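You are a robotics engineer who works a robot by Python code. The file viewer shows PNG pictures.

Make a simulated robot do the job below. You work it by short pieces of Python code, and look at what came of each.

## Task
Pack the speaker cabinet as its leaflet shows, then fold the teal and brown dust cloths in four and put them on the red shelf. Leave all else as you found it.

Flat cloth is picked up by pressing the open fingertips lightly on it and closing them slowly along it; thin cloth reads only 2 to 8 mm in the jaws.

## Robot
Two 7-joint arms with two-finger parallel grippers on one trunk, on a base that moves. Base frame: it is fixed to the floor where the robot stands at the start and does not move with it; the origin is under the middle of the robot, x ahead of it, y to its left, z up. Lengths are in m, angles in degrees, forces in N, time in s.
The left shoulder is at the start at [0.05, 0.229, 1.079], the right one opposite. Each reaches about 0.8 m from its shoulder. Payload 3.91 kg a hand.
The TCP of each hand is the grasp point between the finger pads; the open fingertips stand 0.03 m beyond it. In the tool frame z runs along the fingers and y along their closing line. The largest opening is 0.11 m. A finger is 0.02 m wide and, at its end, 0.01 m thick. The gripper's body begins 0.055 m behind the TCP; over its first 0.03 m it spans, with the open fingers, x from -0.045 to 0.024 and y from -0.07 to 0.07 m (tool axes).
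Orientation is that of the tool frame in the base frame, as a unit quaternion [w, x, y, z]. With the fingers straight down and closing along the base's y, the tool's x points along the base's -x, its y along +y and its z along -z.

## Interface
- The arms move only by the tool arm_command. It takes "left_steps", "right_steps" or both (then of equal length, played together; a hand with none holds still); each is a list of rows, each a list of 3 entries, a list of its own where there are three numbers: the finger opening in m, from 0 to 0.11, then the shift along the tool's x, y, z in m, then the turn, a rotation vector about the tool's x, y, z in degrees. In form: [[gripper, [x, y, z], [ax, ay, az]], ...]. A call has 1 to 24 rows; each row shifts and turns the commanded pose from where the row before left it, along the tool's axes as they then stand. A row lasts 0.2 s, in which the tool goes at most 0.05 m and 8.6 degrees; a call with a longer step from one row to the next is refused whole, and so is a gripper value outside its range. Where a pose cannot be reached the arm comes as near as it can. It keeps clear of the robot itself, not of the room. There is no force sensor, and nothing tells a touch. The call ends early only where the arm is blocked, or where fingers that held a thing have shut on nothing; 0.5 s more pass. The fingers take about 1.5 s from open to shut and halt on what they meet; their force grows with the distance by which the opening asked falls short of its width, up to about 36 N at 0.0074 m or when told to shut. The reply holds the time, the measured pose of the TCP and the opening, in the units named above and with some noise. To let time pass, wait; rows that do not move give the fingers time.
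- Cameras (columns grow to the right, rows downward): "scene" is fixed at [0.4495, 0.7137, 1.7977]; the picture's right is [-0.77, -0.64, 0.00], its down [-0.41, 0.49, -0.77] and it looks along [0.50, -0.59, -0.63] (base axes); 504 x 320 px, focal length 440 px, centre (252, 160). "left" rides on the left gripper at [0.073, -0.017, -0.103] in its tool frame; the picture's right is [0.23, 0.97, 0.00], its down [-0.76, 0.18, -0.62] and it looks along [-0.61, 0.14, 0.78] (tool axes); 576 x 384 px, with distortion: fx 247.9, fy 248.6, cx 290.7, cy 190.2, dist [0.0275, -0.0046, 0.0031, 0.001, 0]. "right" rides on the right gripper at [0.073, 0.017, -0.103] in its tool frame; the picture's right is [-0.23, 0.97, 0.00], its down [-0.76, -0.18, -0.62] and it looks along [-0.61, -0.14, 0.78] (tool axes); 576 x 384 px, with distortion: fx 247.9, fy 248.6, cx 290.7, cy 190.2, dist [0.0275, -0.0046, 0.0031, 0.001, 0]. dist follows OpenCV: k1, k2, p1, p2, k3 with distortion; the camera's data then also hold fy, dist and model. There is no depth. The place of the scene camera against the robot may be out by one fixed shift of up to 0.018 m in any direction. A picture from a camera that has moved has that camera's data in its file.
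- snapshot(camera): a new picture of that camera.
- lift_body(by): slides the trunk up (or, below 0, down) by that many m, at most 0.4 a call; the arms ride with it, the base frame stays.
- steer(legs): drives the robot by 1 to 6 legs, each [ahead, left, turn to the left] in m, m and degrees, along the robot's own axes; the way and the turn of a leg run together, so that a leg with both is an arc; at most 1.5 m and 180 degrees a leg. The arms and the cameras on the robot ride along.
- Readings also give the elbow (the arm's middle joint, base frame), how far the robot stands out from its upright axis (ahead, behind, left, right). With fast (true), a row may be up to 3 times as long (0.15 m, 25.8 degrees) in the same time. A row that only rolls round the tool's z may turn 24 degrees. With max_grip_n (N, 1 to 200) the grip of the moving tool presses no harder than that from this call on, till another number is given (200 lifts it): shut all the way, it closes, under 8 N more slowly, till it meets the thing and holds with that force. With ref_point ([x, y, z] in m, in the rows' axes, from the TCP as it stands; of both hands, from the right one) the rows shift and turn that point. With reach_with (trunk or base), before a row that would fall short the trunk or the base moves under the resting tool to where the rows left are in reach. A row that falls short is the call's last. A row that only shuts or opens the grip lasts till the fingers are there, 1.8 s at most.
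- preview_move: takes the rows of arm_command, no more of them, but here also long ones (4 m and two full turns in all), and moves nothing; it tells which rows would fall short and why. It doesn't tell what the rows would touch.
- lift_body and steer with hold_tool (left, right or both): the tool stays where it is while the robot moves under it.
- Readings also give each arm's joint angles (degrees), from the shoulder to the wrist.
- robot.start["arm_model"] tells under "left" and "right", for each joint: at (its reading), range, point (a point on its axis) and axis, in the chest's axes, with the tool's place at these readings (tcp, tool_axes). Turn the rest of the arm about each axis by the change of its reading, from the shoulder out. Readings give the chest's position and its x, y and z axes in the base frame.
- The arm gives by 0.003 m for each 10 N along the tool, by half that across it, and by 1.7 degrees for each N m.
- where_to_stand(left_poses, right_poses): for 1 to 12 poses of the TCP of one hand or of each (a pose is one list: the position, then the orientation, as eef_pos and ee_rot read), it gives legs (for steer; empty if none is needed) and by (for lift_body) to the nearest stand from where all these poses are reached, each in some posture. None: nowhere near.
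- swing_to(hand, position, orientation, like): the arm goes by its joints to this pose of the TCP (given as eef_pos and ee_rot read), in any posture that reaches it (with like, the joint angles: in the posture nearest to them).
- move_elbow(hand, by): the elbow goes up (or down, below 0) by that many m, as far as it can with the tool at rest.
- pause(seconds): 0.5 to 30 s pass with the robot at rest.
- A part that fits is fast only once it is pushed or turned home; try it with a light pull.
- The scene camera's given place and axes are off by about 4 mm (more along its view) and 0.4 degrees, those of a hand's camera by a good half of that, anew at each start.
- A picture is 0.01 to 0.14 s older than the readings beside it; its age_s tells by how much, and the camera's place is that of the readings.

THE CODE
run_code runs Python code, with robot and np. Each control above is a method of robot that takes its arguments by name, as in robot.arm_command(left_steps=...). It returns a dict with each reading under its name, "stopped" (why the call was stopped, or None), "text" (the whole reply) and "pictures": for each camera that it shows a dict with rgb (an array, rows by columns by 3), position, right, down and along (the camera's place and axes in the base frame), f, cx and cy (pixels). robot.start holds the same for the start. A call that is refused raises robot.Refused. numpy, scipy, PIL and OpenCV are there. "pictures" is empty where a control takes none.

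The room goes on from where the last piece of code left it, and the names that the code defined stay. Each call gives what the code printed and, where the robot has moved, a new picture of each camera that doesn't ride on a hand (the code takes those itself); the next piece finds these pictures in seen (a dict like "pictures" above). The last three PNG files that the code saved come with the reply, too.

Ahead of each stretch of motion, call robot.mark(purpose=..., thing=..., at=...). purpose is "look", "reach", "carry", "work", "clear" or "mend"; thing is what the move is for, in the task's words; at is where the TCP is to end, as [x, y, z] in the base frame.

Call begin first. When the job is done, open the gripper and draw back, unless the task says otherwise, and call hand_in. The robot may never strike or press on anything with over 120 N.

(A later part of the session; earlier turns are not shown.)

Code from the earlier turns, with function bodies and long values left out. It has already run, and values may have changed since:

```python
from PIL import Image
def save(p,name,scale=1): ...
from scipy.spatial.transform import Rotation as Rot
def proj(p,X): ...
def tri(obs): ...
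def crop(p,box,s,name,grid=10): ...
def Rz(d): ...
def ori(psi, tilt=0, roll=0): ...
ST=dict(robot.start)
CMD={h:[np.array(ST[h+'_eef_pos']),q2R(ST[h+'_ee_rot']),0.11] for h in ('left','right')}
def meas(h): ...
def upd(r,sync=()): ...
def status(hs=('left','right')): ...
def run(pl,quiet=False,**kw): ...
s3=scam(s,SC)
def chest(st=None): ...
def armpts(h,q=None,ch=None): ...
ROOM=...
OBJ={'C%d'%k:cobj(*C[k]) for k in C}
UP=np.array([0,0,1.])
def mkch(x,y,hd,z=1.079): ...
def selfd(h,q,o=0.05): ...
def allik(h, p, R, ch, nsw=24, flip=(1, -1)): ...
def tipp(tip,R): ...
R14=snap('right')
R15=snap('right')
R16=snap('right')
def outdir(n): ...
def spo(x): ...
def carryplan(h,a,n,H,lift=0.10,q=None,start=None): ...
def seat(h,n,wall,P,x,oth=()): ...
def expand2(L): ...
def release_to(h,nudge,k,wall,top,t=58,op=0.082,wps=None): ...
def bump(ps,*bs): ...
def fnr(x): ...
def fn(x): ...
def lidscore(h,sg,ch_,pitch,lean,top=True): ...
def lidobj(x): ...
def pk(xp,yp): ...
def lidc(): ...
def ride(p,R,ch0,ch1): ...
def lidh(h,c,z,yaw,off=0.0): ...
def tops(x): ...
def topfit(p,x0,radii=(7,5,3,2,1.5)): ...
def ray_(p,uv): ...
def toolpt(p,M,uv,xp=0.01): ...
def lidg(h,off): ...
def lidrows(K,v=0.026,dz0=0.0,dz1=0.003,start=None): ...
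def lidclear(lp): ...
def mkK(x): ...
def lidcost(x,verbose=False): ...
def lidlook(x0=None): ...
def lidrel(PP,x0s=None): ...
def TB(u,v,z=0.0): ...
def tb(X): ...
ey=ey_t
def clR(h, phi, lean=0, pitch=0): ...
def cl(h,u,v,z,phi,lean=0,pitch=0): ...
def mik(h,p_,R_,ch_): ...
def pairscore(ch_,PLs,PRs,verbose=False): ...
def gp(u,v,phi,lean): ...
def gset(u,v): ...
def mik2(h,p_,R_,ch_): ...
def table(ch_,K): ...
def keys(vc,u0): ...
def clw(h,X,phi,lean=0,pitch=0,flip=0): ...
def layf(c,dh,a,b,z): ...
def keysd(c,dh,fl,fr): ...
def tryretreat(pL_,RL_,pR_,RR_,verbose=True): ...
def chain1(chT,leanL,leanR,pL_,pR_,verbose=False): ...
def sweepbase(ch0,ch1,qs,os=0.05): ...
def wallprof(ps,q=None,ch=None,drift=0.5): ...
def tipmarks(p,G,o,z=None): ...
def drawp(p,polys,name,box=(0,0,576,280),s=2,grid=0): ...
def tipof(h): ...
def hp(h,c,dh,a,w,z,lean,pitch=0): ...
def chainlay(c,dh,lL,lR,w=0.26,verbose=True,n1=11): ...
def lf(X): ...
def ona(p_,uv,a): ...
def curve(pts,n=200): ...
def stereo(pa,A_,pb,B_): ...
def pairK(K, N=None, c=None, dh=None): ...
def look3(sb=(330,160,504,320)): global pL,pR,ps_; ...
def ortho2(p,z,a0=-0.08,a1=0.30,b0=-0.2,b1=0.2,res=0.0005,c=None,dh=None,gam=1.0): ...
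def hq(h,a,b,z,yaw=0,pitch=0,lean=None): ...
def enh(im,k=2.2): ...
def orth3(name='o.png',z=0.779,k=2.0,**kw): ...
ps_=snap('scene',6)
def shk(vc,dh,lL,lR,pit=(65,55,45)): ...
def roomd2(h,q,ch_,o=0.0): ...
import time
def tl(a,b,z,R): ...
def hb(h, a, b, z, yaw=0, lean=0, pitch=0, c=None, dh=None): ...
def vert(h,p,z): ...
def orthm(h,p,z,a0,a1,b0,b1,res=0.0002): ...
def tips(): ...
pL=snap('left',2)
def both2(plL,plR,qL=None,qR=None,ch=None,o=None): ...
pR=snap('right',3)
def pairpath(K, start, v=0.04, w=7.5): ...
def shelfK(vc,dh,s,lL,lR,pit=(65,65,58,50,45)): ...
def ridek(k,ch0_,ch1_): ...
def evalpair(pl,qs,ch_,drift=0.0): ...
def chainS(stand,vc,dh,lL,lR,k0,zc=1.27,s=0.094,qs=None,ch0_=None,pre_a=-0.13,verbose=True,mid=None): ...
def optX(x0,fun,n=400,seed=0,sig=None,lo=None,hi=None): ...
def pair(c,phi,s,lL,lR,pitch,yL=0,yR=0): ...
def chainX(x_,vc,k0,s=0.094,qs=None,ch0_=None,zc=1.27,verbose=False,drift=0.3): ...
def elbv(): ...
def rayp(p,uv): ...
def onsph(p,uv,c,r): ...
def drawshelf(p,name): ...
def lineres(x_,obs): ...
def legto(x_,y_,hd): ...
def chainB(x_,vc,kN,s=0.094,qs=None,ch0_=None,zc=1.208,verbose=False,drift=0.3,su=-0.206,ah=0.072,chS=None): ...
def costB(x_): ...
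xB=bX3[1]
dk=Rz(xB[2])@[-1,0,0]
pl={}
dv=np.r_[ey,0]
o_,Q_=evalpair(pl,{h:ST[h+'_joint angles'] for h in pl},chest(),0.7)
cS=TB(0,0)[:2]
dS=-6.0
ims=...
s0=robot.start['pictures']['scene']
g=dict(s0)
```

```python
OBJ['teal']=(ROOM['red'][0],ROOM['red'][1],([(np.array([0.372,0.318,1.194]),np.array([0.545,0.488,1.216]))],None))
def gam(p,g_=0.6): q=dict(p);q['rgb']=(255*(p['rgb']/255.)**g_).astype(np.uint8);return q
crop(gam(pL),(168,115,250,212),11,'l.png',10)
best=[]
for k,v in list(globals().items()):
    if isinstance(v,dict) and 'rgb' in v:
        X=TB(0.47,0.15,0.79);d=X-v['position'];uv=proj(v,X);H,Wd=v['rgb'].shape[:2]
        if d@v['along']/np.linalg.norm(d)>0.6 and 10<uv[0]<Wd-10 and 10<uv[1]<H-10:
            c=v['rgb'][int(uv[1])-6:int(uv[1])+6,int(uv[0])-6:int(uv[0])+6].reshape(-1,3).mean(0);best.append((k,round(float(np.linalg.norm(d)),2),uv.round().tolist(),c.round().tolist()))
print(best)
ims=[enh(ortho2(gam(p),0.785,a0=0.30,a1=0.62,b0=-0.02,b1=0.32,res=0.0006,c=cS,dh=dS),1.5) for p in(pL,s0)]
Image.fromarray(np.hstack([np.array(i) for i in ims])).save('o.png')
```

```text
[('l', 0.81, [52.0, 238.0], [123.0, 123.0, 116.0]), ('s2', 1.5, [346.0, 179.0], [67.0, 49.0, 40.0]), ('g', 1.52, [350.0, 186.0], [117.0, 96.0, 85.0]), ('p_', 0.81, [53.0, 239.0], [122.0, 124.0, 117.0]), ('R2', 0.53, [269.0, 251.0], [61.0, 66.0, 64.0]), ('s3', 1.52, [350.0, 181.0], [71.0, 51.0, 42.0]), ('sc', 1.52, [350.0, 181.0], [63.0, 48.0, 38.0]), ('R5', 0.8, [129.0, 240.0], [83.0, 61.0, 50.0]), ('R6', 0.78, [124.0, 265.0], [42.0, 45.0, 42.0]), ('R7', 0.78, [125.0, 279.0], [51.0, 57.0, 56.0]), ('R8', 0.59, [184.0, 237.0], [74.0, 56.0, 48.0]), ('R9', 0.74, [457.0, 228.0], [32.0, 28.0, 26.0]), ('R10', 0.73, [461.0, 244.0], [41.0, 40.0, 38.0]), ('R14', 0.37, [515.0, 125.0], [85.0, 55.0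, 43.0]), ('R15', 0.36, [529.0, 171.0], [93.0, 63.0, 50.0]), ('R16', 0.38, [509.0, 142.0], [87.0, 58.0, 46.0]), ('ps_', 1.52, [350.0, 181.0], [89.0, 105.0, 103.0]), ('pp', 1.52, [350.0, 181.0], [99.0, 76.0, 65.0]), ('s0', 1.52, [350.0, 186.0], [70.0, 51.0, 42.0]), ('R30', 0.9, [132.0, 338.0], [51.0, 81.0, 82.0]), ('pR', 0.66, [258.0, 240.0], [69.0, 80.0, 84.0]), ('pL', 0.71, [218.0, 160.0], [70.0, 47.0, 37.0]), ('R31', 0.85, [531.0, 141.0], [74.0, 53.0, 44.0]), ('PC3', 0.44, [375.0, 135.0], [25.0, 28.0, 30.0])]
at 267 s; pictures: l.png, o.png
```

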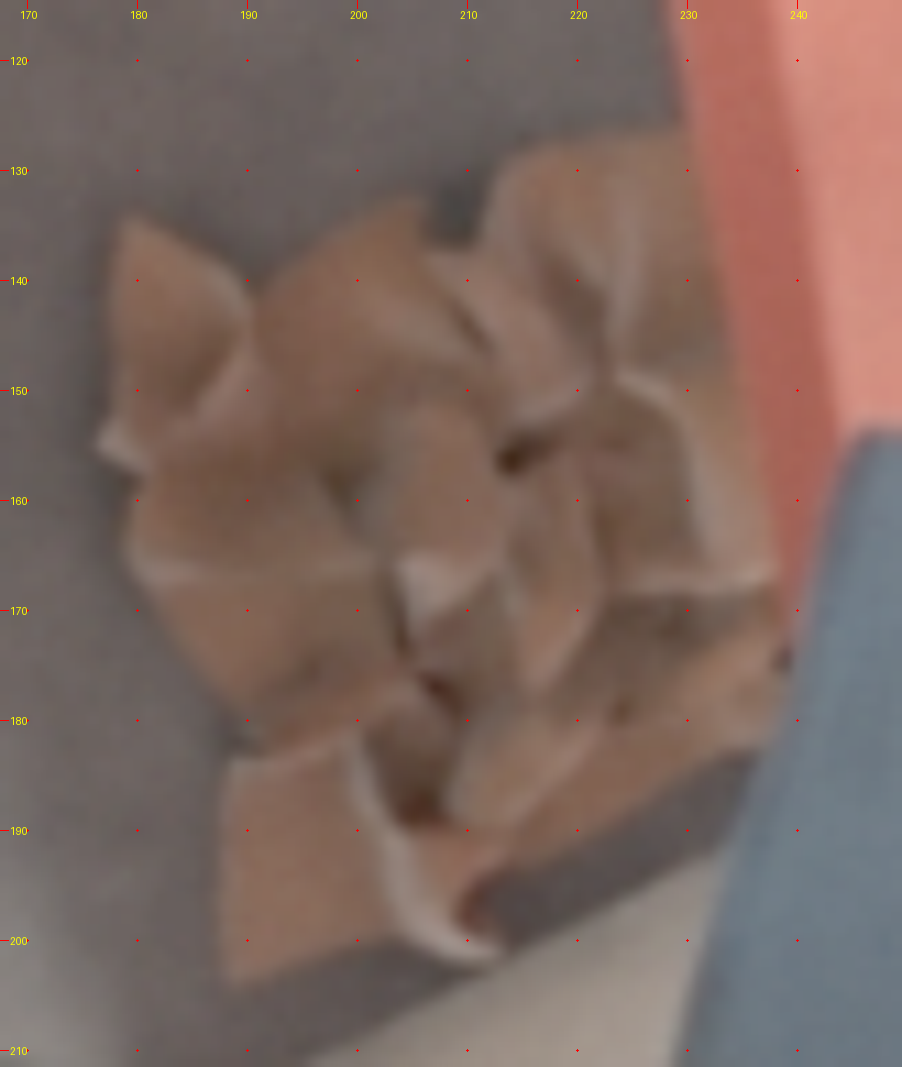

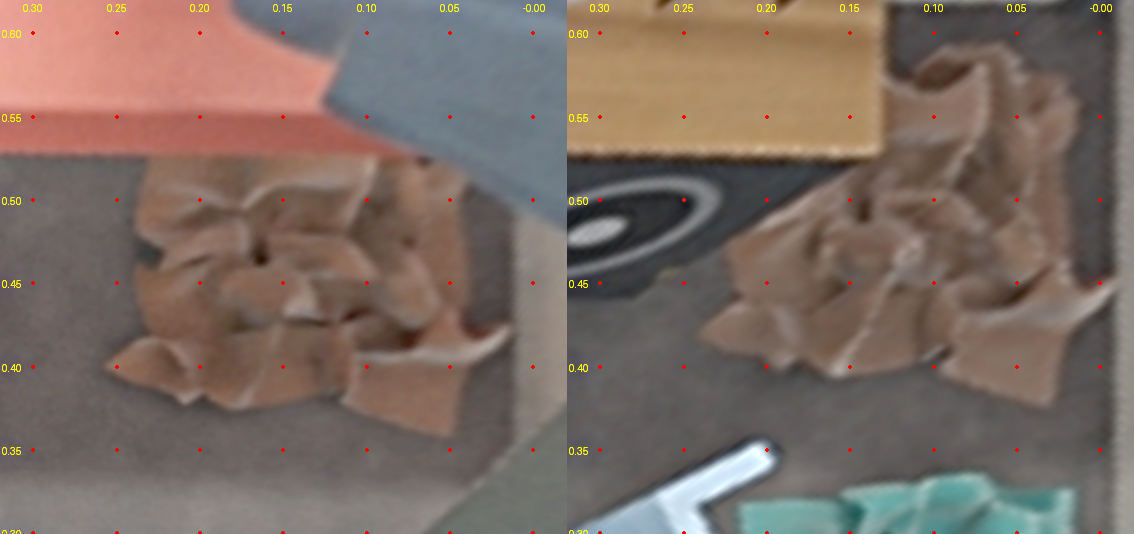

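```python
ims=[]
for p in(R14,R15,R16):
    uv=proj(p,TB(0.45,0.17,0.79));x0_=int(np.clip(uv[0]-100,0,376));y0_=int(np.clip(uv[1]-100,0,184))
    ims.append(np.array(crop(gam(p),(x0_,y0_,x0_+200,y0_+200),3,'t.png',20)))
Image.fromarray(np.hstack(ims[:2])).save('a.png')
ims=[enh(ortho2(gam(p),0.783,a0=0.30,a1=0.62,b0=-0.02,b1=0.32,res=0.0006,c=cS,dh=dS),1.5) for p in(R16,s3)]
Image.fromarray(np.hstack([np.array(i) for i in ims])).save('o.png')
print([tb(p['position']).round(2) for p in(R14,R15,R16)])
for nm,obs in(('N',[(pL,(179,134)),(s3,(345.7,202.7))]),('M',[(pL,(188.5,204)),(s3,(393,179))])):
    X,res=tri([(p,np.array(uv,float)) for p,uv in obs]);print(nm,tb(X).round(3),res)
crop(gam(s3),(305,143,402,210),11,'s.png',10)
```

```text
[array([0.42, 0.36, 1.09]), array([0.47, 0.35, 1.08]), array([0.44, 0.36, 1.11])]
N [0.389 0.292 0.843] [array([ 0.3, -0.6]), array([ 0.4, -0. ])]
M [0.349 0.104 0.846] [array([0.2, 1.2]), array([-0.8,  0.6])]
at 267 s; pictures: a.png, o.png, s.png
```

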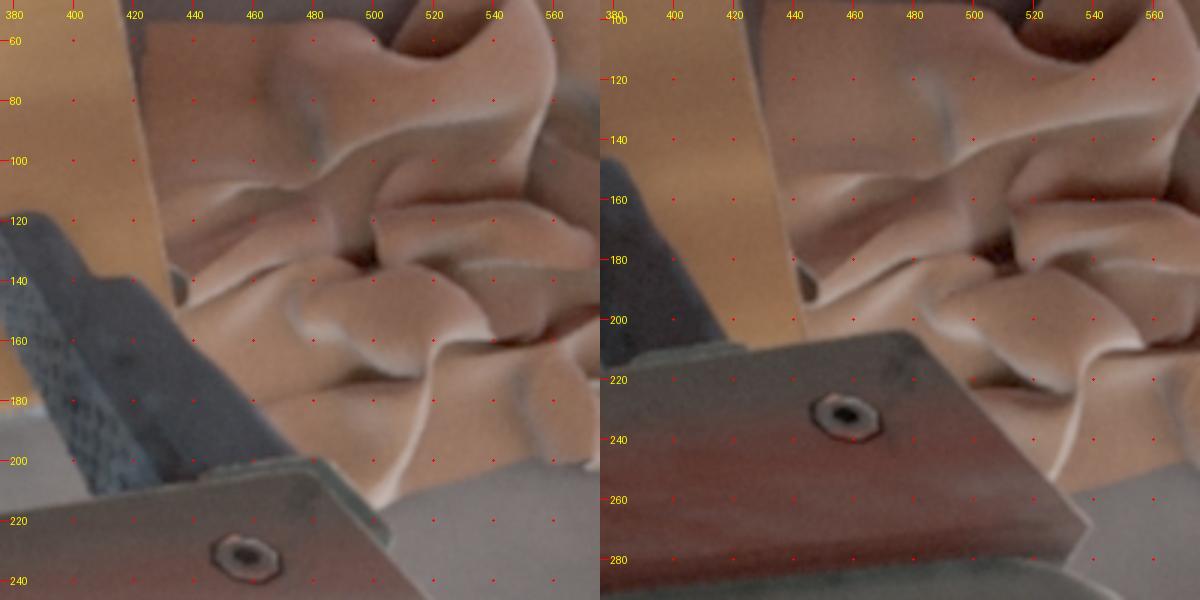

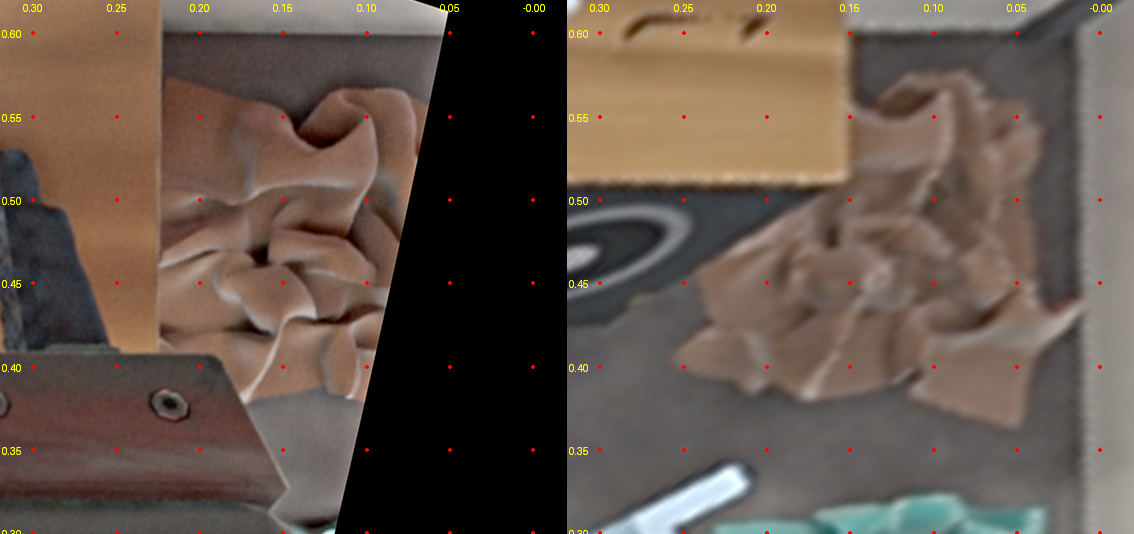

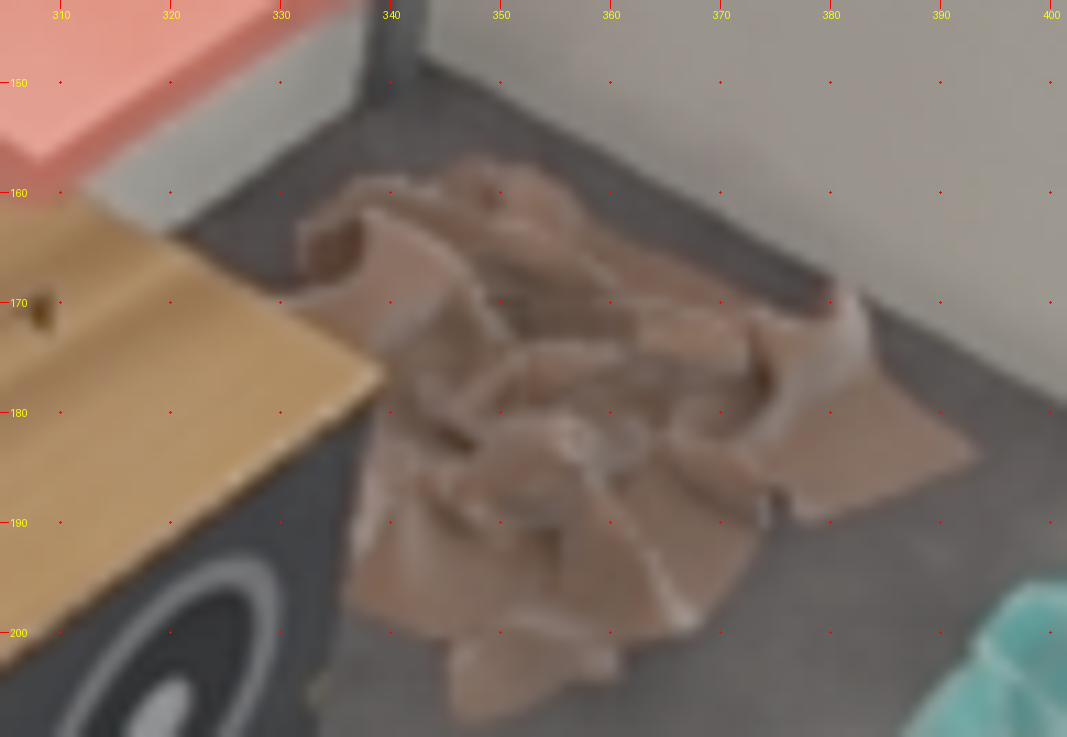

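```python
def cp(X,d,lean,roll=0): return tipp(X,ori(d+180,-lean,roll))
print('pack corners',[tb(OBJ['pack'][0]+OBJ['pack'][1]@np.array([sx,sy,0])).round(3)[:2] for b in OBJ['pack'][2][0][:1] for sx in(b[0][0],b[1][0]) for sy in (b[0][1],b[1][1])],OBJ['pack'][2])
def mk(h,G,ch_):
    s,q=mik(h,*G,ch_);return (round(s),None if q is None else q.round().astype(int).tolist())
for zc in(1.208,1.13):
  for st_ in((0.231,0.159,-45),(0.255,0.165,-45),(0.255,0.165,-52),(0.258,0.17,-38)):
    ch_=mkch(*st_,zc);print(zc,st_,tb(ch_[0]).round(3)[:2])
    print('  N',[(l,mk('left',cp(TB(0.412,0.232,0.78),-56,l),ch_)) for l in(25,35,45)])
    print('  M',[((u,v),mk('right',cp(TB(u,v,0.78),45,5),ch_)) for u,v in((0.17,0.28),(0.22,0.25),(0.12,0.25))])
```

```text
pack corners [array([0.01 , 0.706]), array([0.051, 0.916]), array([0.201, 0.669]), array([0.242, 0.879])] ([(array([-0.097, -0.107,  0.   ]), array([0.097, 0.107, 0.188]))], array([[[-0.097, -0.107,  0.   ],
        [ 0.097, -0.107,  0.   ]],

       [[-0.097, -0.107,  0.188],
        [ 0.097, -0.107,  0.188]],

       [[-0.097,  0.107,  0.   ],
        [ 0.097,  0.107,  0.   ]],

       [[-0.097,  0.107,  0.188],
        [ 0.097,  0.107,  0.188]],

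       [[-0.097, -0.107,  0.   ],
        [-0.097,  0.107,  0.   ]],

       [[-0.097, -0.107,  0.188],
        [-0.097,  0.107,  0.188]],

       [[ 0.097, -0.107,  0.   ],
        [ 0.097,  0.107,  0.   ]],

       [[ 0.097, -0.107,  0.188],
        [ 0.097,  0.107,  0.188]],

       [[-0.097, -0.107,  0.   ],
        [-0.097, -0.107,  0.188]],

       [[-0.097,  0.107,  0.   ],
        [-0.097,  0.107,  0.188]],

       [[ 0.097, -0.107,  0.   ],
        [ 0.097, -0.107,  0.188]],

       [[ 0.097,  0.107,  0.   ],
        [ 0.097,  0.107,  0.188]]]))
1.208 (0.231, 0.159, -45) [-0.24   0.574]
  N [(25, (-9, None)), (35, (23, [62, 6, -70, 25, -124, 37, 12])), (45, (31, [70, 12, -116, 39, -122, 17, 54]))]
  M [((0.17, 0.28), (25, [60, 2, -80, 58, -117, 77, -36])), ((0.22, 0.25), (10, [70, -13, -99, 23, -90, 67, -53])), ((0.12, 0.25), (37, [70, 14, -99, 72, -102, 67, -28]))]
1.208 (0.255, 0.165, -45) [-0.217  0.582]
  N [(25, (-9, None)), (35, (32, [66, 9, -94, 34, -115, 34, 28])), (45, (30, [71, 12, -117, 44, -132, 20, 66]))]
  M [((0.17, 0.28), (31, [71, 8, -100, 66, -101, 67, -29])), ((0.22, 0.25), (20, [70, -3, -98, 40, -94, 67, -45])), ((0.12, 0.25), (35, [55, 18, -77, 79, -120, 80, -32]))]
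1.208 (0.255, 0.165, -52) [-0.217  0.582]
  N [(25, (34, [60, 15, -67, 36, -126, 51, 19])), (35, (29, [64, 23, -91, 50, -126, 37, 40])), (45, (18, [72, 25, -115, 57, -146, 25, 80]))]
  M [((0.17, 0.28), (20, [60, -3, -82, 55, -116, 77, -39])), ((0.22, 0.25), (-9, None)), ((0.12, 0.25), (32, [58, 9, -80, 70, -118, 79, -37]))]
1.208 (0.258, 0.17, -38) [-0.215  0.588]
  N [(25, (-9, None)), (35, (-9, None)), (45, (18, [60, -5, -75, 20, -132, 24, 20]))]
  M [((0.17, 0.28), (41, [70, 19, -98, 75, -104, 67, -24])), ((0.22, 0.25), (34, [70, 11, -96, 55, -98, 67, -37])), ((0.12, 0.25), (34, [51, 28, -72, 87, -121, 81, -29]))]
1.13 (0.231, 0.159, -45) [-0.24   0.574]
  N [(25, (24, [67, 3, -47, 26, -139, 60, 6])), (35, (31, [82, 15, -115, 46, -96, 34, 33])), (45, (25, [81, 19, -116, 56, -124, 26, 59]))]
  M [((0.17, 0.28), (29, [78, 6, -97, 67, -96, 74, -28])), ((0.22, 0.25), (19, [78, -4, -96, 42, -91, 74, -43])), ((0.12, 0.25), (30, [92, 13, -117, 81, -81, 59, -25]))]
1.13 (0.255, 0.165, -45) [-0.217  0.582]
  N [(25, (30, [82, 7, -115, 35, -82, 45, 20])), (35, (30, [83, 15, -116, 51, -102, 35, 41])), (45, (25, [82, 19, -117, 60, -130, 29, 67]))]
  M [((0.17, 0.28), (34, [78, 11, -97, 75, -97, 74, -25])), ((0.22, 0.25), (25, [78, 2, -96, 53, -93, 74, -39])), ((0.12, 0.25), (28, [93, 18, -118, 87, -83, 58, -23]))]
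1.13 (0.255, 0.165, -52) [-0.217  0.582]
  N [(25, (22, [85, 22, -115, 52, -91, 44, 32])), (35, (15, [85, 27, -116, 63, -111, 36, 52])), (45, (12, [83, 31, -117, 70, -138, 32, 76]))]
  M [((0.17, 0.28), (23, [78, 0, -98, 65, -95, 74, -31])), ((0.22, 0.25), (12, [78, -11, -97, 38, -91, 75, -48])), ((0.12, 0.25), (35, [78, 12, -97, 79, -97, 74, -29]))]
1.13 (0.258, 0.17, -38) [-0.215  0.588]
  N [(25, (-9, None)), (35, (22, [80, -1, -116, 32, -88, 35, 24])), (45, (21, [80, 5, -117, 46, -116, 25, 52]))]
  M [((0.17, 0.28), (32, [77, 22, -96, 84, -99, 74, -20])), ((0.22, 0.25), (38, [78, 15, -94, 66, -95, 74, -32])), ((0.12, 0.25), (25, [57, 31, -69, 95, -116, 90, -25]))]
at 267 s; pictures: none, as the robot has not moved
```

```python
chT2=mkch(0.255,0.165,-45,1.208)
def cpair(c,dh,z,s,lL,lR,yL=0,yR=0):
    return {'left':cp(layf(c,dh,0,s/2,z-0.003),dh-45+yL,lL),'right':cp(layf(c,dh,0,-s/2,z+0.003),dh+45+yR,lR)}
t_=time.time();res=[]
for dh in(-40,-55,-70,-85):
    du=np.radians(dh+6);dvec=np.array([np.cos(du),np.sin(du)]);evec=np.array([-dvec[1],dvec[0]])
    umin=0.025+0.025*dvec[0]+0.148*abs(evec[0])
    for uo in(0.0,0.03):
        for v in(0.42,0.47,0.52):
            c=TB(umin+uo,v)[:2];row=[]
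            for nm,a,z,ls in(('hang',0.305,1.04,(25,45,60)),('mid',0.15,0.90,(15,35)),('end',0,0.782,(0,15,30))):
                cc=layf(c,dh,a,0,0)[:2];r_=[]
                for h in('left','right'):
                    r_.append(max((round(mik(h,*cpair(cc,dh,z,0.24,l,l,y,y)[h],chT2)[0]),l,y) for l in ls for y in ((0,) if nm=='end' else ((0,30) if h=='left' else (0,-30)))))
                row.append(r_)
            cc=layf(c,dh,0.123,0,0)[:2]
            row.append([max((round(mik('left',*clw('left',layf(cc,dh,0,0.13,0.778),dh+90,l,0,f),chT2)[0]),l,f) for l in(-15,0,15) for f in(0,180)),max((round(mik('right',*clw('right',layf(cc,dh,0,-0.13,0.784),dh+90,l,0,f),chT2)[0]),l,f) for l in(0,15,30) for f in(0,180))])
            print(dh,round(umin+uo,2),v,min(x_[0] for r_ in row for x_ in r_),row)
print(time.time()-t_)
```

```text
-40 0.13 0.42 -9 [[(-9, 60, 30), (35, 60, 0)], [(23, 35, 30), (33, 15, 0)], [(22, 0, 0), (34, 0, 0)], [(23, 15, 180), (40, 30, 180)]]
-40 0.13 0.47 -9 [[(-9, 60, 30), (37, 60, 0)], [(23, 35, 30), (36, 15, -30)], [(20, 0, 0), (35, 0, 0)], [(25, 15, 180), (42, 30, 180)]]
-40 0.13 0.52 -9 [[(-9, 60, 30), (33, 60, 0)], [(20, 15, 30), (34, 15, 0)], [(2, 0, 0), (33, 15, 0)], [(27, 0, 180), (41, 30, 180)]]
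-40 0.16 0.42 -9 [[(-9, 60, 30), (31, 60, 0)], [(23, 35, 30), (36, 15, 0)], [(24, 0, 0), (37, 0, 0)], [(22, 15, 180), (39, 30, 180)]]
-40 0.16 0.47 -9 [[(-9, 60, 30), (31, 60, 0)], [(28, 35, 30), (34, 35, 0)], [(22, 0, 0), (37, 15, 0)], [(24, 15, 180), (39, 30, 180)]]
-40 0.16 0.52 -9 [[(-9, 60, 30), (31, 60, 0)], [(15, 35, 30), (32, 35, 0)], [(4, 0, 0), (31, 15, 0)], [(27, 0, 180), (36, 30, 180)]]
-55 0.15 0.42 -9 [[(-9, 60, 30), (34, 25, -30)], [(24, 35, 30), (31, 15, -30)], [(23, 0, 0), (38, 0, 0)], [(26, -15, 180), (43, 30, 180)]]
-55 0.15 0.47 -9 [[(-9, 60, 30), (34, 45, -30)], [(22, 35, 30), (34, 15, -30)], [(23, 0, 0), (32, 0, 0)], [(22, -15, 180), (43, 15, 180)]]
-55 0.15 0.52 -9 [[(-9, 60, 30), (34, 45, -30)], [(19, 35, 30), (36, 15, 0)], [(11, 0, 0), (28, 15, 0)], [(23, 0, 180), (40, 30, 180)]]
-55 0.18 0.42 -9 [[(-9, 60, 30), (35, 45, -30)], [(19, 35, 30), (35, 15, -30)], [(25, 15, 0), (34, 15, 0)], [(27, -15, 180), (40, 30, 180)]]
-55 0.18 0.47 -9 [[(-9, 60, 30), (34, 45, -30)], [(9, 35, 30), (35, 15, 0)], [(27, 0, 0), (34, 15, 0)], [(22, -15, 180), (41, 30, 180)]]
-55 0.18 0.52 -9 [[(-9, 60, 30), (32, 45, 0)], [(4, 35, 30), (33, 15, 0)], [(15, 0, 0), (26, 15, 0)], [(21, 0, 180), (42, 30, 180)]]
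-70 0.17 0.42 -9 [[(-9, 60, 30), (27, 25, -30)], [(16, 35, 30), (29, 15, -30)], [(26, 15, 0), (35, 0, 0)], [(32, -15, 180), (34, 15, 180)]]
-70 0.17 0.47 -9 [[(-9, 60, 30), (32, 25, -30)], [(20, 35, 30), (32, 15, -30)], [(29, 30, 0), (29, 15, 0)], [(24, -15, 180), (37, 15, 180)]]
-70 0.17 0.52 -9 [[(-9, 60, 30), (38, 25, -30)], [(7, 15, 30), (33, 15, 0)], [(26, 0, 0), (24, 0, 0)], [(21, -15, 180), (35, 15, 180)]]
-70 0.2 0.42 -9 [[(-9, 60, 30), (32, 25, -30)], [(15, 35, 30), (31, 15, -30)], [(25, 15, 0), (34, 15, 0)], [(34, -15, 180), (39, 15, 180)]]
-70 0.2 0.47 -9 [[(-9, 60, 30), (36, 25, -30)], [(11, 35, 30), (33, 15, -30)], [(25, 15, 0), (27, 15, 0)], [(25, -15, 180), (39, 15, 180)]]
-70 0.2 0.52 -9 [[(-9, 60, 30), (35, 45, -30)], [(6, 15, 30), (35, 15, 0)], [(29, 30, 0), (23, 15, 0)], [(21, -15, 180), (37, 15, 180)]]
-85 0.18 0.42 -9 [[(-9, 60, 30), (17, 60, -30)], [(17, 35, 30), (28, 15, -30)], [(22, 15, 0), (31, 15, 0)], [(36, 0, 180), (32, 15, 180)]]
-85 0.18 0.47 -9 [[(-9, 60, 30), (23, 45, -30)], [(16, 35, 30), (30, 15, -30)], [(26, 15, 0), (27, 0, 0)], [(30, 15, 180), (37, 0, 180)]]
-85 0.18 0.52 -9 [[(-9, 60, 30), (28, 25, -30)], [(13, 35, 30), (31, 15, 0)], [(27, 0, 0), (20, 0, 0)], [(22, -15, 180), (35, 15, 180)]]
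-85 0.21 0.42 -9 [[(-9, 60, 30), (22, 60, -30)], [(20, 35, 30), (31, 15, -30)], [(21, 30, 0), (28, 15, 0)], [(35, -15, 180), (35, 0, 180)]]
-85 0.21 0.47 -9 [[(-9, 60, 30), (28, 45, -30)], [(13, 35, 30), (31, 15, -30)], [(25, 15, 0), (24, 0, 0)], [(28, 0, 180), (35, 0, 180)]]
-85 0.21 0.52 -9 [[(-9, 60, 30), (34, 25, -30)], [(6, 35, 30), (33, 15, 0)], [(27, 0, 0), (16, 15, 0)], [(22, 0, 180), (37, 15, 180)]]
7.1315624713897705
at 267 s; pictures: none, as the robot has not moved
```

```python
def tiltR(dl,lean): return Rot.from_rotvec(Rz(dl)@[0,1,0]*np.radians(-lean)).as_matrix()
def cq(X,d,dl,lean): return tipp(X,tiltR(dl,lean)@ori(d+180))
print(cq(np.zeros(3),0,0,30)[1][:,2].round(2),cp(np.zeros(3),0,30)[1][:,2].round(2))
t_=time.time()
for dh in(-35,-45,-55,-65):
    du=np.radians(dh+6);dvec=np.array([np.cos(du),np.sin(du)]);evec=np.array([-dvec[1],dvec[0]])
    umin=0.015+0.148*abs(evec[0])
    for uo in(0.0,0.025):
        for v in(0.40,0.44,0.48):
            c=TB(umin+uo,v)[:2];row=[]
            for nm,a,z,ls in(('hang',0,1.05,(0,20)),('mid',0.15,0.90,(0,20)),('end',0.305,0.795,(10,25,40))):
                r_=[]
                for h,sg in(('left',1),('right',-1)):
                    r_.append(max((round(mik(h,*cq(layf(c,dh,a,sg*0.12,z),dh-45*sg,dh,l),chT2)[0]),l) for l in ls))
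                row.append(r_)
            cc=layf(c,dh,0.18,0,0)[:2]
            row.append([max((round(mik('left',*clw('left',layf(cc,dh,0,0.13,0.778),dh+90,l,0,f),chT2)[0]),l,f) for l in(-15,0,15) for f in(0,180)),max((round(mik('right',*clw('right',layf(cc,dh,0,-0.13,0.784),dh+90,l,0,f),chT2)[0]),l,f) for l in(0,15,30) for f in(0,180))])
            print(dh,round(umin+uo,2),v,min(x_[0] for r_ in row for x_ in r_),row,'far corners',tb(layf(c,dh,0.33,0.148,0))[:2].round(2),tb(layf(c,dh,0.33,-0.148,0))[:2].round(2))
print(time.time()-t_)
```

```text
[ 0.5   0.   -0.87] [ 0.5  -0.   -0.87]
-35 0.09 0.4 14 [[(14, 0), (24, 0)], [(23, 20), (33, 0)], [(28, 10), (25, 40)], [(26, -15, 180), (35, 15, 180)]] far corners [0.45 0.37] [0.3  0.11]
-35 0.09 0.44 8 [[(8, 0), (28, 0)], [(20, 20), (33, 0)], [(21, 25), (22, 40)], [(24, 15, 180), (39, 30, 180)]] far corners [0.45 0.41] [0.3  0.15]
-35 0.09 0.48 2 [[(2, 0), (28, 0)], [(20, 20), (36, 20)], [(21, 25), (19, 40)], [(25, 15, 180), (39, 30, 180)]] far corners [0.45 0.45] [0.3  0.19]
-35 0.11 0.4 17 [[(17, 0), (27, 0)], [(24, 20), (33, 0)], [(31, 10), (20, 40)], [(26, -15, 180), (30, 30, 180)]] far corners [0.47 0.37] [0.33 0.11]
-35 0.11 0.44 11 [[(11, 0), (34, 0)], [(21, 20), (34, 20)], [(21, 25), (19, 40)], [(23, 15, 180), (33, 30, 180)]] far corners [0.47 0.41] [0.33 0.15]
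-35 0.11 0.48 6 [[(6, 0), (34, 0)], [(24, 20), (34, 20)], [(21, 25), (17, 40)], [(25, 15, 180), (34, 30, 180)]] far corners [0.47 0.45] [0.33 0.19]
-45 0.11 0.4 21 [[(21, 0), (26, 0)], [(25, 20), (32, 0)], [(32, 25), (27, 40)], [(32, -15, 180), (40, 15, 180)]] far corners [0.46 0.31] [0.27 0.08]
-45 0.11 0.44 15 [[(15, 0), (29, 0)], [(23, 20), (33, 0)], [(31, 10), (25, 40)], [(25, -15, 180), (39, 30, 180)]] far corners [0.46 0.35] [0.27 0.12]
-45 0.11 0.48 10 [[(10, 0), (29, 0)], [(23, 20), (35, 20)], [(21, 25), (22, 40)], [(22, 15, 180), (41, 30, 180)]] far corners [0.46 0.39] [0.27 0.16]
-45 0.13 0.4 20 [[(24, 0), (30, 0)], [(20, 20), (33, 0)], [(35, 25), (24, 40)], [(33, -15, 180), (35, 15, 180)]] far corners [0.48 0.31] [0.3  0.08]
-45 0.13 0.44 19 [[(19, 0), (35, 0)], [(23, 20), (34, 20)], [(25, 25), (21, 40)], [(26, -15, 180), (40, 30, 180)]] far corners [0.48 0.35] [0.3  0.12]
-45 0.13 0.48 14 [[(14, 0), (35, 0)], [(23, 20), (34, 20)], [(21, 10), (19, 40)], [(22, -15, 180), (40, 30, 180)]] far corners [0.48 0.39] [0.3  0.16]
-55 0.13 0.4 18 [[(26, 0), (29, 0)], [(18, 20), (30, 0)], [(27, 40), (30, 25)], [(34, -15, 180), (37, 15, 180)]] far corners [0.45 0.25] [0.23 0.05]
-55 0.13 0.44 20 [[(20, 0), (30, 0)], [(21, 20), (31, 0)], [(33, 25), (29, 25)], [(30, -15, 180), (43, 30, 180)]] far corners [0.45 0.29] [0.23 0.09]
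-55 0.13 0.48 17 [[(17, 0), (30, 0)], [(22, 20), (33, 0)], [(29, 10), (28, 25)], [(24, -15, 180), (42, 30, 180)]] far corners [0.45 0.33] [0.23 0.13]
-55 0.15 0.4 18 [[(23, 0), (33, 0)], [(18, 20), (33, 0)], [(32, 40), (26, 40)], [(35, 0, 180), (40, 15, 180)]] far corners [0.48 0.25] [0.26 0.05]
-55 0.15 0.44 17 [[(20, 0), (35, 0)], [(17, 20), (33, 20)], [(31, 25), (24, 40)], [(32, -15, 180), (40, 30, 180)]] far corners [0.48 0.29] [0.26 0.09]
-55 0.15 0.48 18 [[(20, 0), (32, 0)], [(18, 20), (33, 0)], [(25, 25), (22, 25)], [(25, -15, 180), (40, 30, 180)]] far corners [0.48 0.33] [0.26 0.13]
-65 0.14 0.4 20 [[(20, 0), (31, 0)], [(21, 20), (26, 20)], [(30, 40), (33, 25)], [(26, 0, 180), (40, 30, 180)]] far corners [0.44 0.19] [0.18 0.04]
-65 0.14 0.44 18 [[(20, 0), (30, 0)], [(18, 20), (31, 0)], [(26, 40), (35, 25)], [(36, -15, 180), (39, 30, 180)]] far corners [0.44 0.23] [0.18 0.08]
-65 0.14 0.48 19 [[(20, 0), (31, 0)], [(19, 20), (31, 0)], [(32, 25), (34, 25)], [(28, -15, 180), (38, 0, 180)]] far corners [0.44 0.27] [0.18 0.12]
-65 0.17 0.4 -9 [[(18, 20), (36, 0)], [(13, 20), (31, 0)], [(-9, 40), (30, 25)], [(-9, 15, 180), (40, 30, 180)]] far corners [0.46 0.19] [0.21 0.04]
-65 0.17 0.44 13 [[(18, 20), (35, 0)], [(13, 20), (32, 0)], [(30, 40), (30, 25)], [(35, 0, 180), (39, 30, 180)]] far corners [0.46 0.23] [0.21 0.08]
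-65 0.17 0.48 13 [[(14, 20), (30, 0)], [(13, 20), (33, 0)], [(33, 25), (29, 25)], [(29, -15, 180), (42, 15, 180)]] far corners [0.46 0.27] [0.21 0.12]
3.85361385345459
at 267 s; pictures: none, as the robot has not moved
```

```python
c0=chest();print(ST['right_joint angles'],ST['right_elbow'])
for m,q in sorted(allik('right',*meas('right'),c0,nsw=72,flip=(1,)),key=lambda s:s[1][0]):
    e0=armpts('right',q,c0)[2][3];e1=armpts('right',q,chT2)[2][3]
    if e0[2]>1.28 and q[1]<60 and q[0]>90: print(round(m),q.round(),round(e0[2],3),round(tb(e1)[1]+0.013,3),round(selfd('right',q,0),3))
qs={h:ST[h+'_joint angles'] for h in('left','right')};sweepbase(c0,chT2,qs,0.02)
for h in qs: p_,R_,P_=armpts(h,qs[h],chT2);print(h,tb(p_).round(3),tb(P_[3]).round(3),tb(P_[5]).round(3))
```

```text
[113.3, 37.4, -88.8, 91.3, -81.5, 58.8, -47.4] [0.4141, -0.3271, 1.3121]
51 [107.  37. -80.  91. -87.  64. -47.] 1.287 0.098 0.172
53 [111.  37. -86.  91. -83.  60. -47.] 1.304 0.101 0.171
53 [116.  37. -92.  91. -79.  57. -48.] 1.32 0.105 0.169
49 [120.  37. -98.  91. -75.  53. -49.] 1.336 0.111 0.166
43 [ 124.   36. -104.   91.  -71.   50.  -50.] 1.352 0.118 0.162
37 [ 128.   35. -110.   91.  -67.   46.  -52.] 1.368 0.126 0.157
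31 [ 132.   34. -116.   91.  -61.   43.  -54.] 1.383 0.135 0.153
25 [ 136.   32. -122.   91.  -56.   40.  -57.] 1.397 0.145 0.147
20 [ 139.   30. -127.   91.  -50.   37.  -60.] 1.411 0.157 0.142
15 [ 143.   28. -132.   91.  -43.   35.  -65.] 1.424 0.169 0.136
10 [ 145.   25. -137.   91.  -35.   32.  -70.] 1.436 0.182 0.131
5 [ 148.   23. -142.   91.  -27.   30.  -76.] 1.447 0.196 0.124
1 [ 150.   20. -146.   91.  -17.   29.  -83.] 1.457 0.21 0.118
{('left', 'red'): (0.029, 'finger', np.float64(0.0)), ('left', 'teal'): (0.023, 'finger', np.float64(0.0)), ('right', 'rwall'): (0.037, 'elbow', np.float64(0.64)), ('right', 'red'): (0.039, 'finger', np.float64(0.0)), ('right', 'teal'): (0.036, 'finger', np.float64(0.0)), 'chest': 0.066}
left [0.233 0.262 1.256] [0.209 0.625 1.372] [0.135 0.335 1.402]
right [0.173 0.171 1.263] [-0.246  0.09   1.311] [0.034 0.159 1.393]
at 267 s; pictures: none, as the robot has not moved
```

```python
robot.mark(purpose='reach',thing='brown dust cloth',at=TB(0.412,0.232,0.80).tolist())
r=robot.move_elbow(hand='right',by=0.075);print(r['stopped']);upd(r);status(('right',))
chT2=mkch(0.255,0.170,-45,1.208);qs={h:ST[h+'_joint angles'] for h in('left','right')};c0=chest()
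ev=min(tb(armpts('right',qs['right'],mkch(c0[0][0]+(0.255-c0[0][0])*f,c0[0][1]+(0.17-c0[0][1])*f,-17.4-27.6*f,1.208))[2][3])[1]+0.013 for f in np.linspace(0,1,8));print('min elbow-wall',ev)
if ev>0.122:
    leg=legto(0.255,0.170,-45);print(leg)
    r=robot.steer(legs=[leg]);print(r['stopped']);upd(r,('left','right'));status();print(elbv(),tb(ST['chest position']))
    look3((230,20,450,180));save(pR,'r.png',2);save(pL,'l.png',2);save(ps_,'s.png',2)
```

```text
None
  right p [ 0.7752 -0.0983  1.2643] err mm [-0.1  0.6  0.4] deg [-0.   0.   0.1] open 0.0185 q [133.8, 33.3, -118.3, 91.2, -59.1, 42.0, -55.4] elb [0.384, -0.299, 1.3879]
  t 268.4 base [0.2597, 0.1455, -17.4] chest [0.2627, 0.1433, 1.2087] out [0.6, 0.3, 0.36, 0.46]
min elbow-wall 0.13272021307739806
[-0.016874553753699856, 0.018701994972014545, -27.6]
stopped in leg 1: the robot was blocked (the scanner: something stands in the base's way); the commanded pose is now the measured one
  left p [ 0.702  -0.1661  1.2581] err mm [0. 0. 0.] deg [0. 0. 0.] open 0.0178 q [123.5, 17.2, -98.4, 87.1, -96.3, 80.7, 156.5] elb [0.6851, 0.198, 1.373]
  right p [ 0.6401 -0.2565  1.264 ] err mm [0. 0. 0.] deg [0. 0. 0.] open 0.0185 q [133.7, 33.4, -118.1, 91.1, -59.2, 42.2, -55.5] elb [0.202, -0.293, 1.387]
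  t 274.2 base [0.2602, 0.1641, -40.3] chest [0.2588, 0.1625, 1.2087] out [0.6, 0.3, 0.36, 0.46]
0.134 [-0.21296416  0.5801442   1.2087    ]
at 274 s; pictures: scene, r.png, l.png, s.png
```

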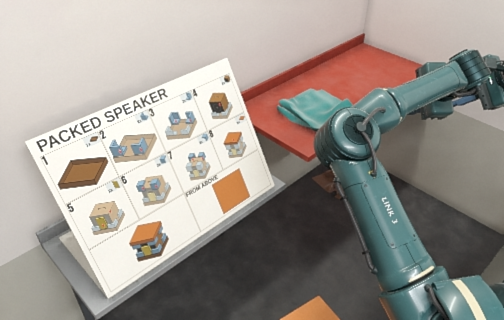

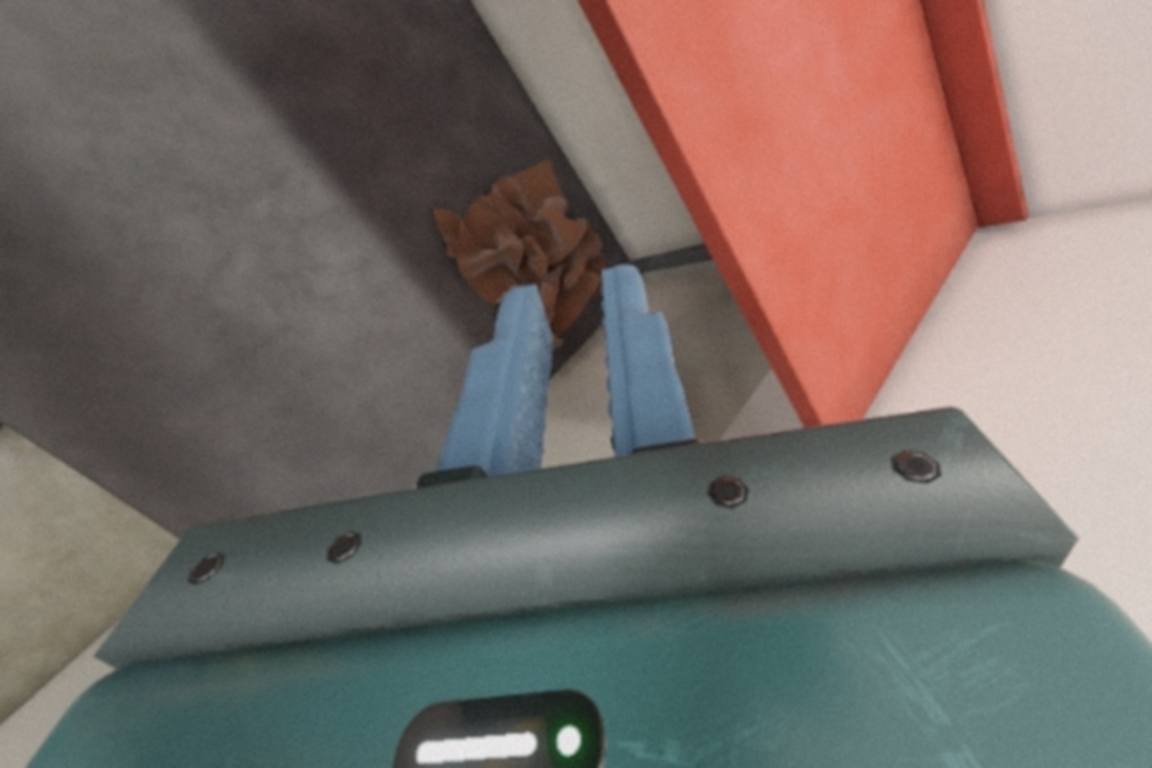

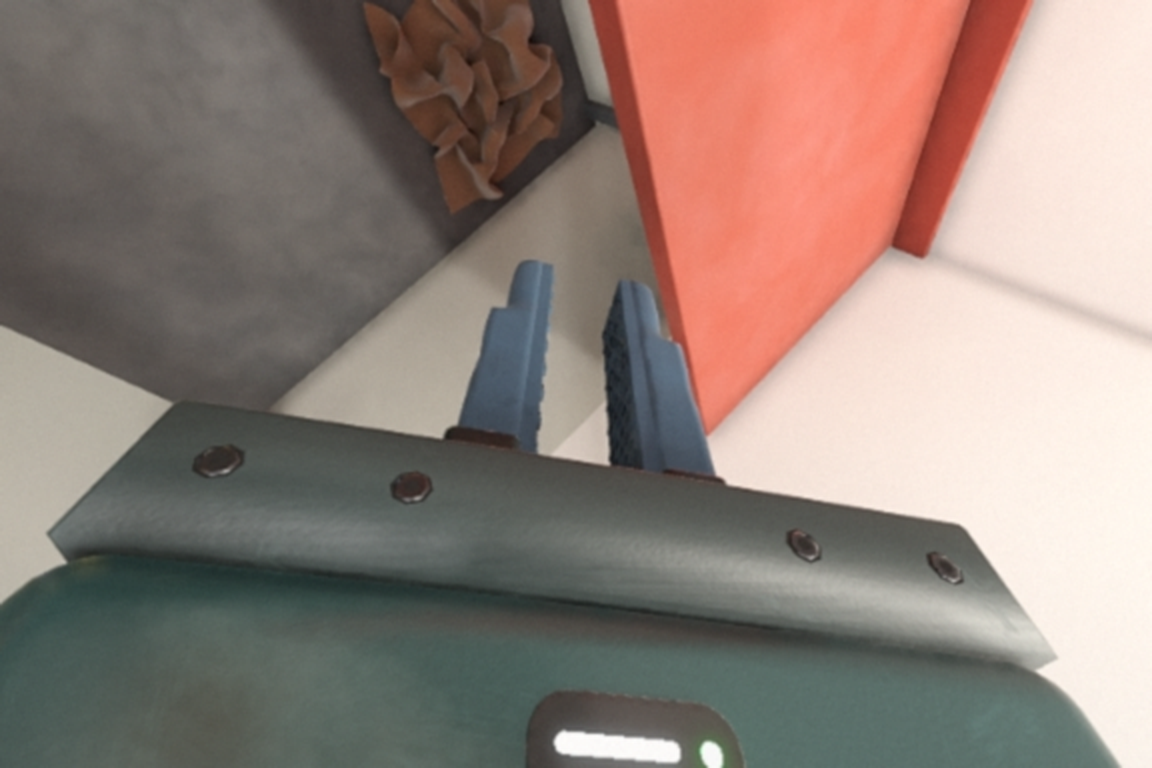

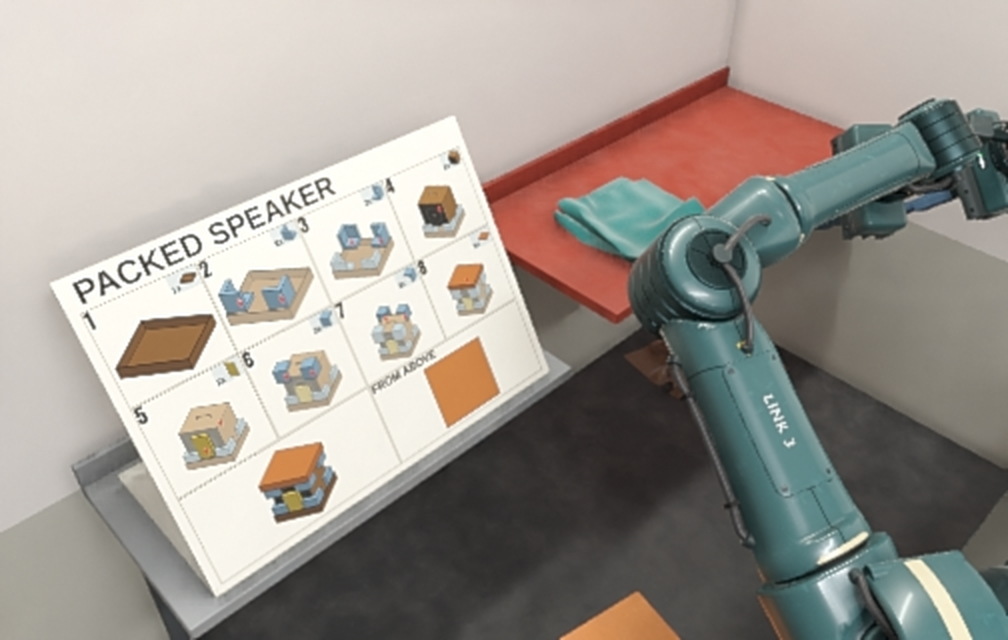

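```python
CMD['left'][2]=CMD['right'][2]=0.018
chT2=chest()
for d in(-56,-45,-35):
    print('N',d,[(l,mk('left',cp(TB(0.408,0.232,0.78),d,l),chT2)) for l in(35,40,45,50)])
for dh in(-40,-46,-52):
    du=np.radians(dh+6);evec=np.array([-np.sin(du),np.cos(du)]);umin=0.02+0.148*abs(evec[0])
    for v in(0.40,0.43):
        c=TB(umin,v)[:2];row=[]
        for nm,a,z,ls in(('hang',0,1.05,(0,20)),('mid',0.15,0.90,(0,20)),('end',0.305,0.795,(10,25,40))):
            row.append([max((round(mik(h,*cq(layf(c,dh,a,sg*0.12,z),dh-45*sg,dh,l),chT2)[0]),l) for l in ls) for h,sg in(('left',1),('right',-1))])
        row.append([max((round(mik(h,*hb(h,a,0,0.782,0,l,0,c,dh),chT2)[0]),l) for l in ls) for h,a,ls in(('left',0.22,(0,5)),('right',0.12,(30,)))])
        print(dh,round(umin,3),v,row)
ims=[enh(ortho2(gam(p),z,a0=0.30,a1=0.62,b0=-0.02,b1=0.32,res=0.0006,c=cS,dh=dS),1.5) for p,z in((pL,0.777),(pR,0.783))]
Image.fromarray(np.hstack([np.array(i) for i in ims])).save('o.png')
crop(gam(pL),(170,0,295,115),9,'l.png',10);crop(gam(pR),(205,72,310,180),10,'r.png',10)
```

```text
N -56 [(35, (18, [62, -3, -74, 20, -124, 36, 13])), (40, (26, [65, 3, -96, 31, -119, 28, 31])), (45, (27, [70, 4, -118, 37, -123, 19, 57])), (50, (17, [69, 5, -119, 40, -147, 17, 80]))]
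N -45 [(35, (-9, None)), (40, (22, [65, -1, -97, 29, -130, 33, 51])), (45, (23, [70, 0, -119, 35, -131, 27, 74])), (50, (16, [69, 1, -120, 38, -148, 28, 90]))]
N -35 [(35, (-9, None)), (40, (15, [65, -8, -98, 20, -133, 37, 61])), (45, (18, [64, -4, -99, 28, -146, 38, 74])), (50, (18, [68, -5, -121, 31, -143, 35, 94]))]
-40 0.103 0.4 [[(21, 0), (19, 0)], [(26, 20), (28, 0)], [(30, 25), (30, 25)], [(22, 5), (21, 30)]]
-40 0.103 0.43 [[(17, 0), (24, 0)], [(25, 20), (31, 0)], [(29, 25), (30, 25)], [(30, 5), (21, 30)]]
-46 0.115 0.4 [[(26, 0), (20, 0)], [(27, 20), (26, 0)], [(31, 25), (33, 25)], [(15, 5), (22, 30)]]
-46 0.115 0.43 [[(21, 0), (25, 0)], [(26, 20), (30, 0)], [(30, 25), (33, 25)], [(26, 5), (23, 30)]]
-52 0.126 0.4 [[(30, 0), (22, 0)], [(23, 20), (23, 0)], [(30, 40), (37, 25)], [(-9, 5), (23, 30)]]
-52 0.126 0.43 [[(26, 0), (25, 0)], [(24, 20), (27, 0)], [(31, 25), (36, 25)], [(21, 5), (23, 30)]]
at 274 s; pictures: o.png, l.png, r.png
```

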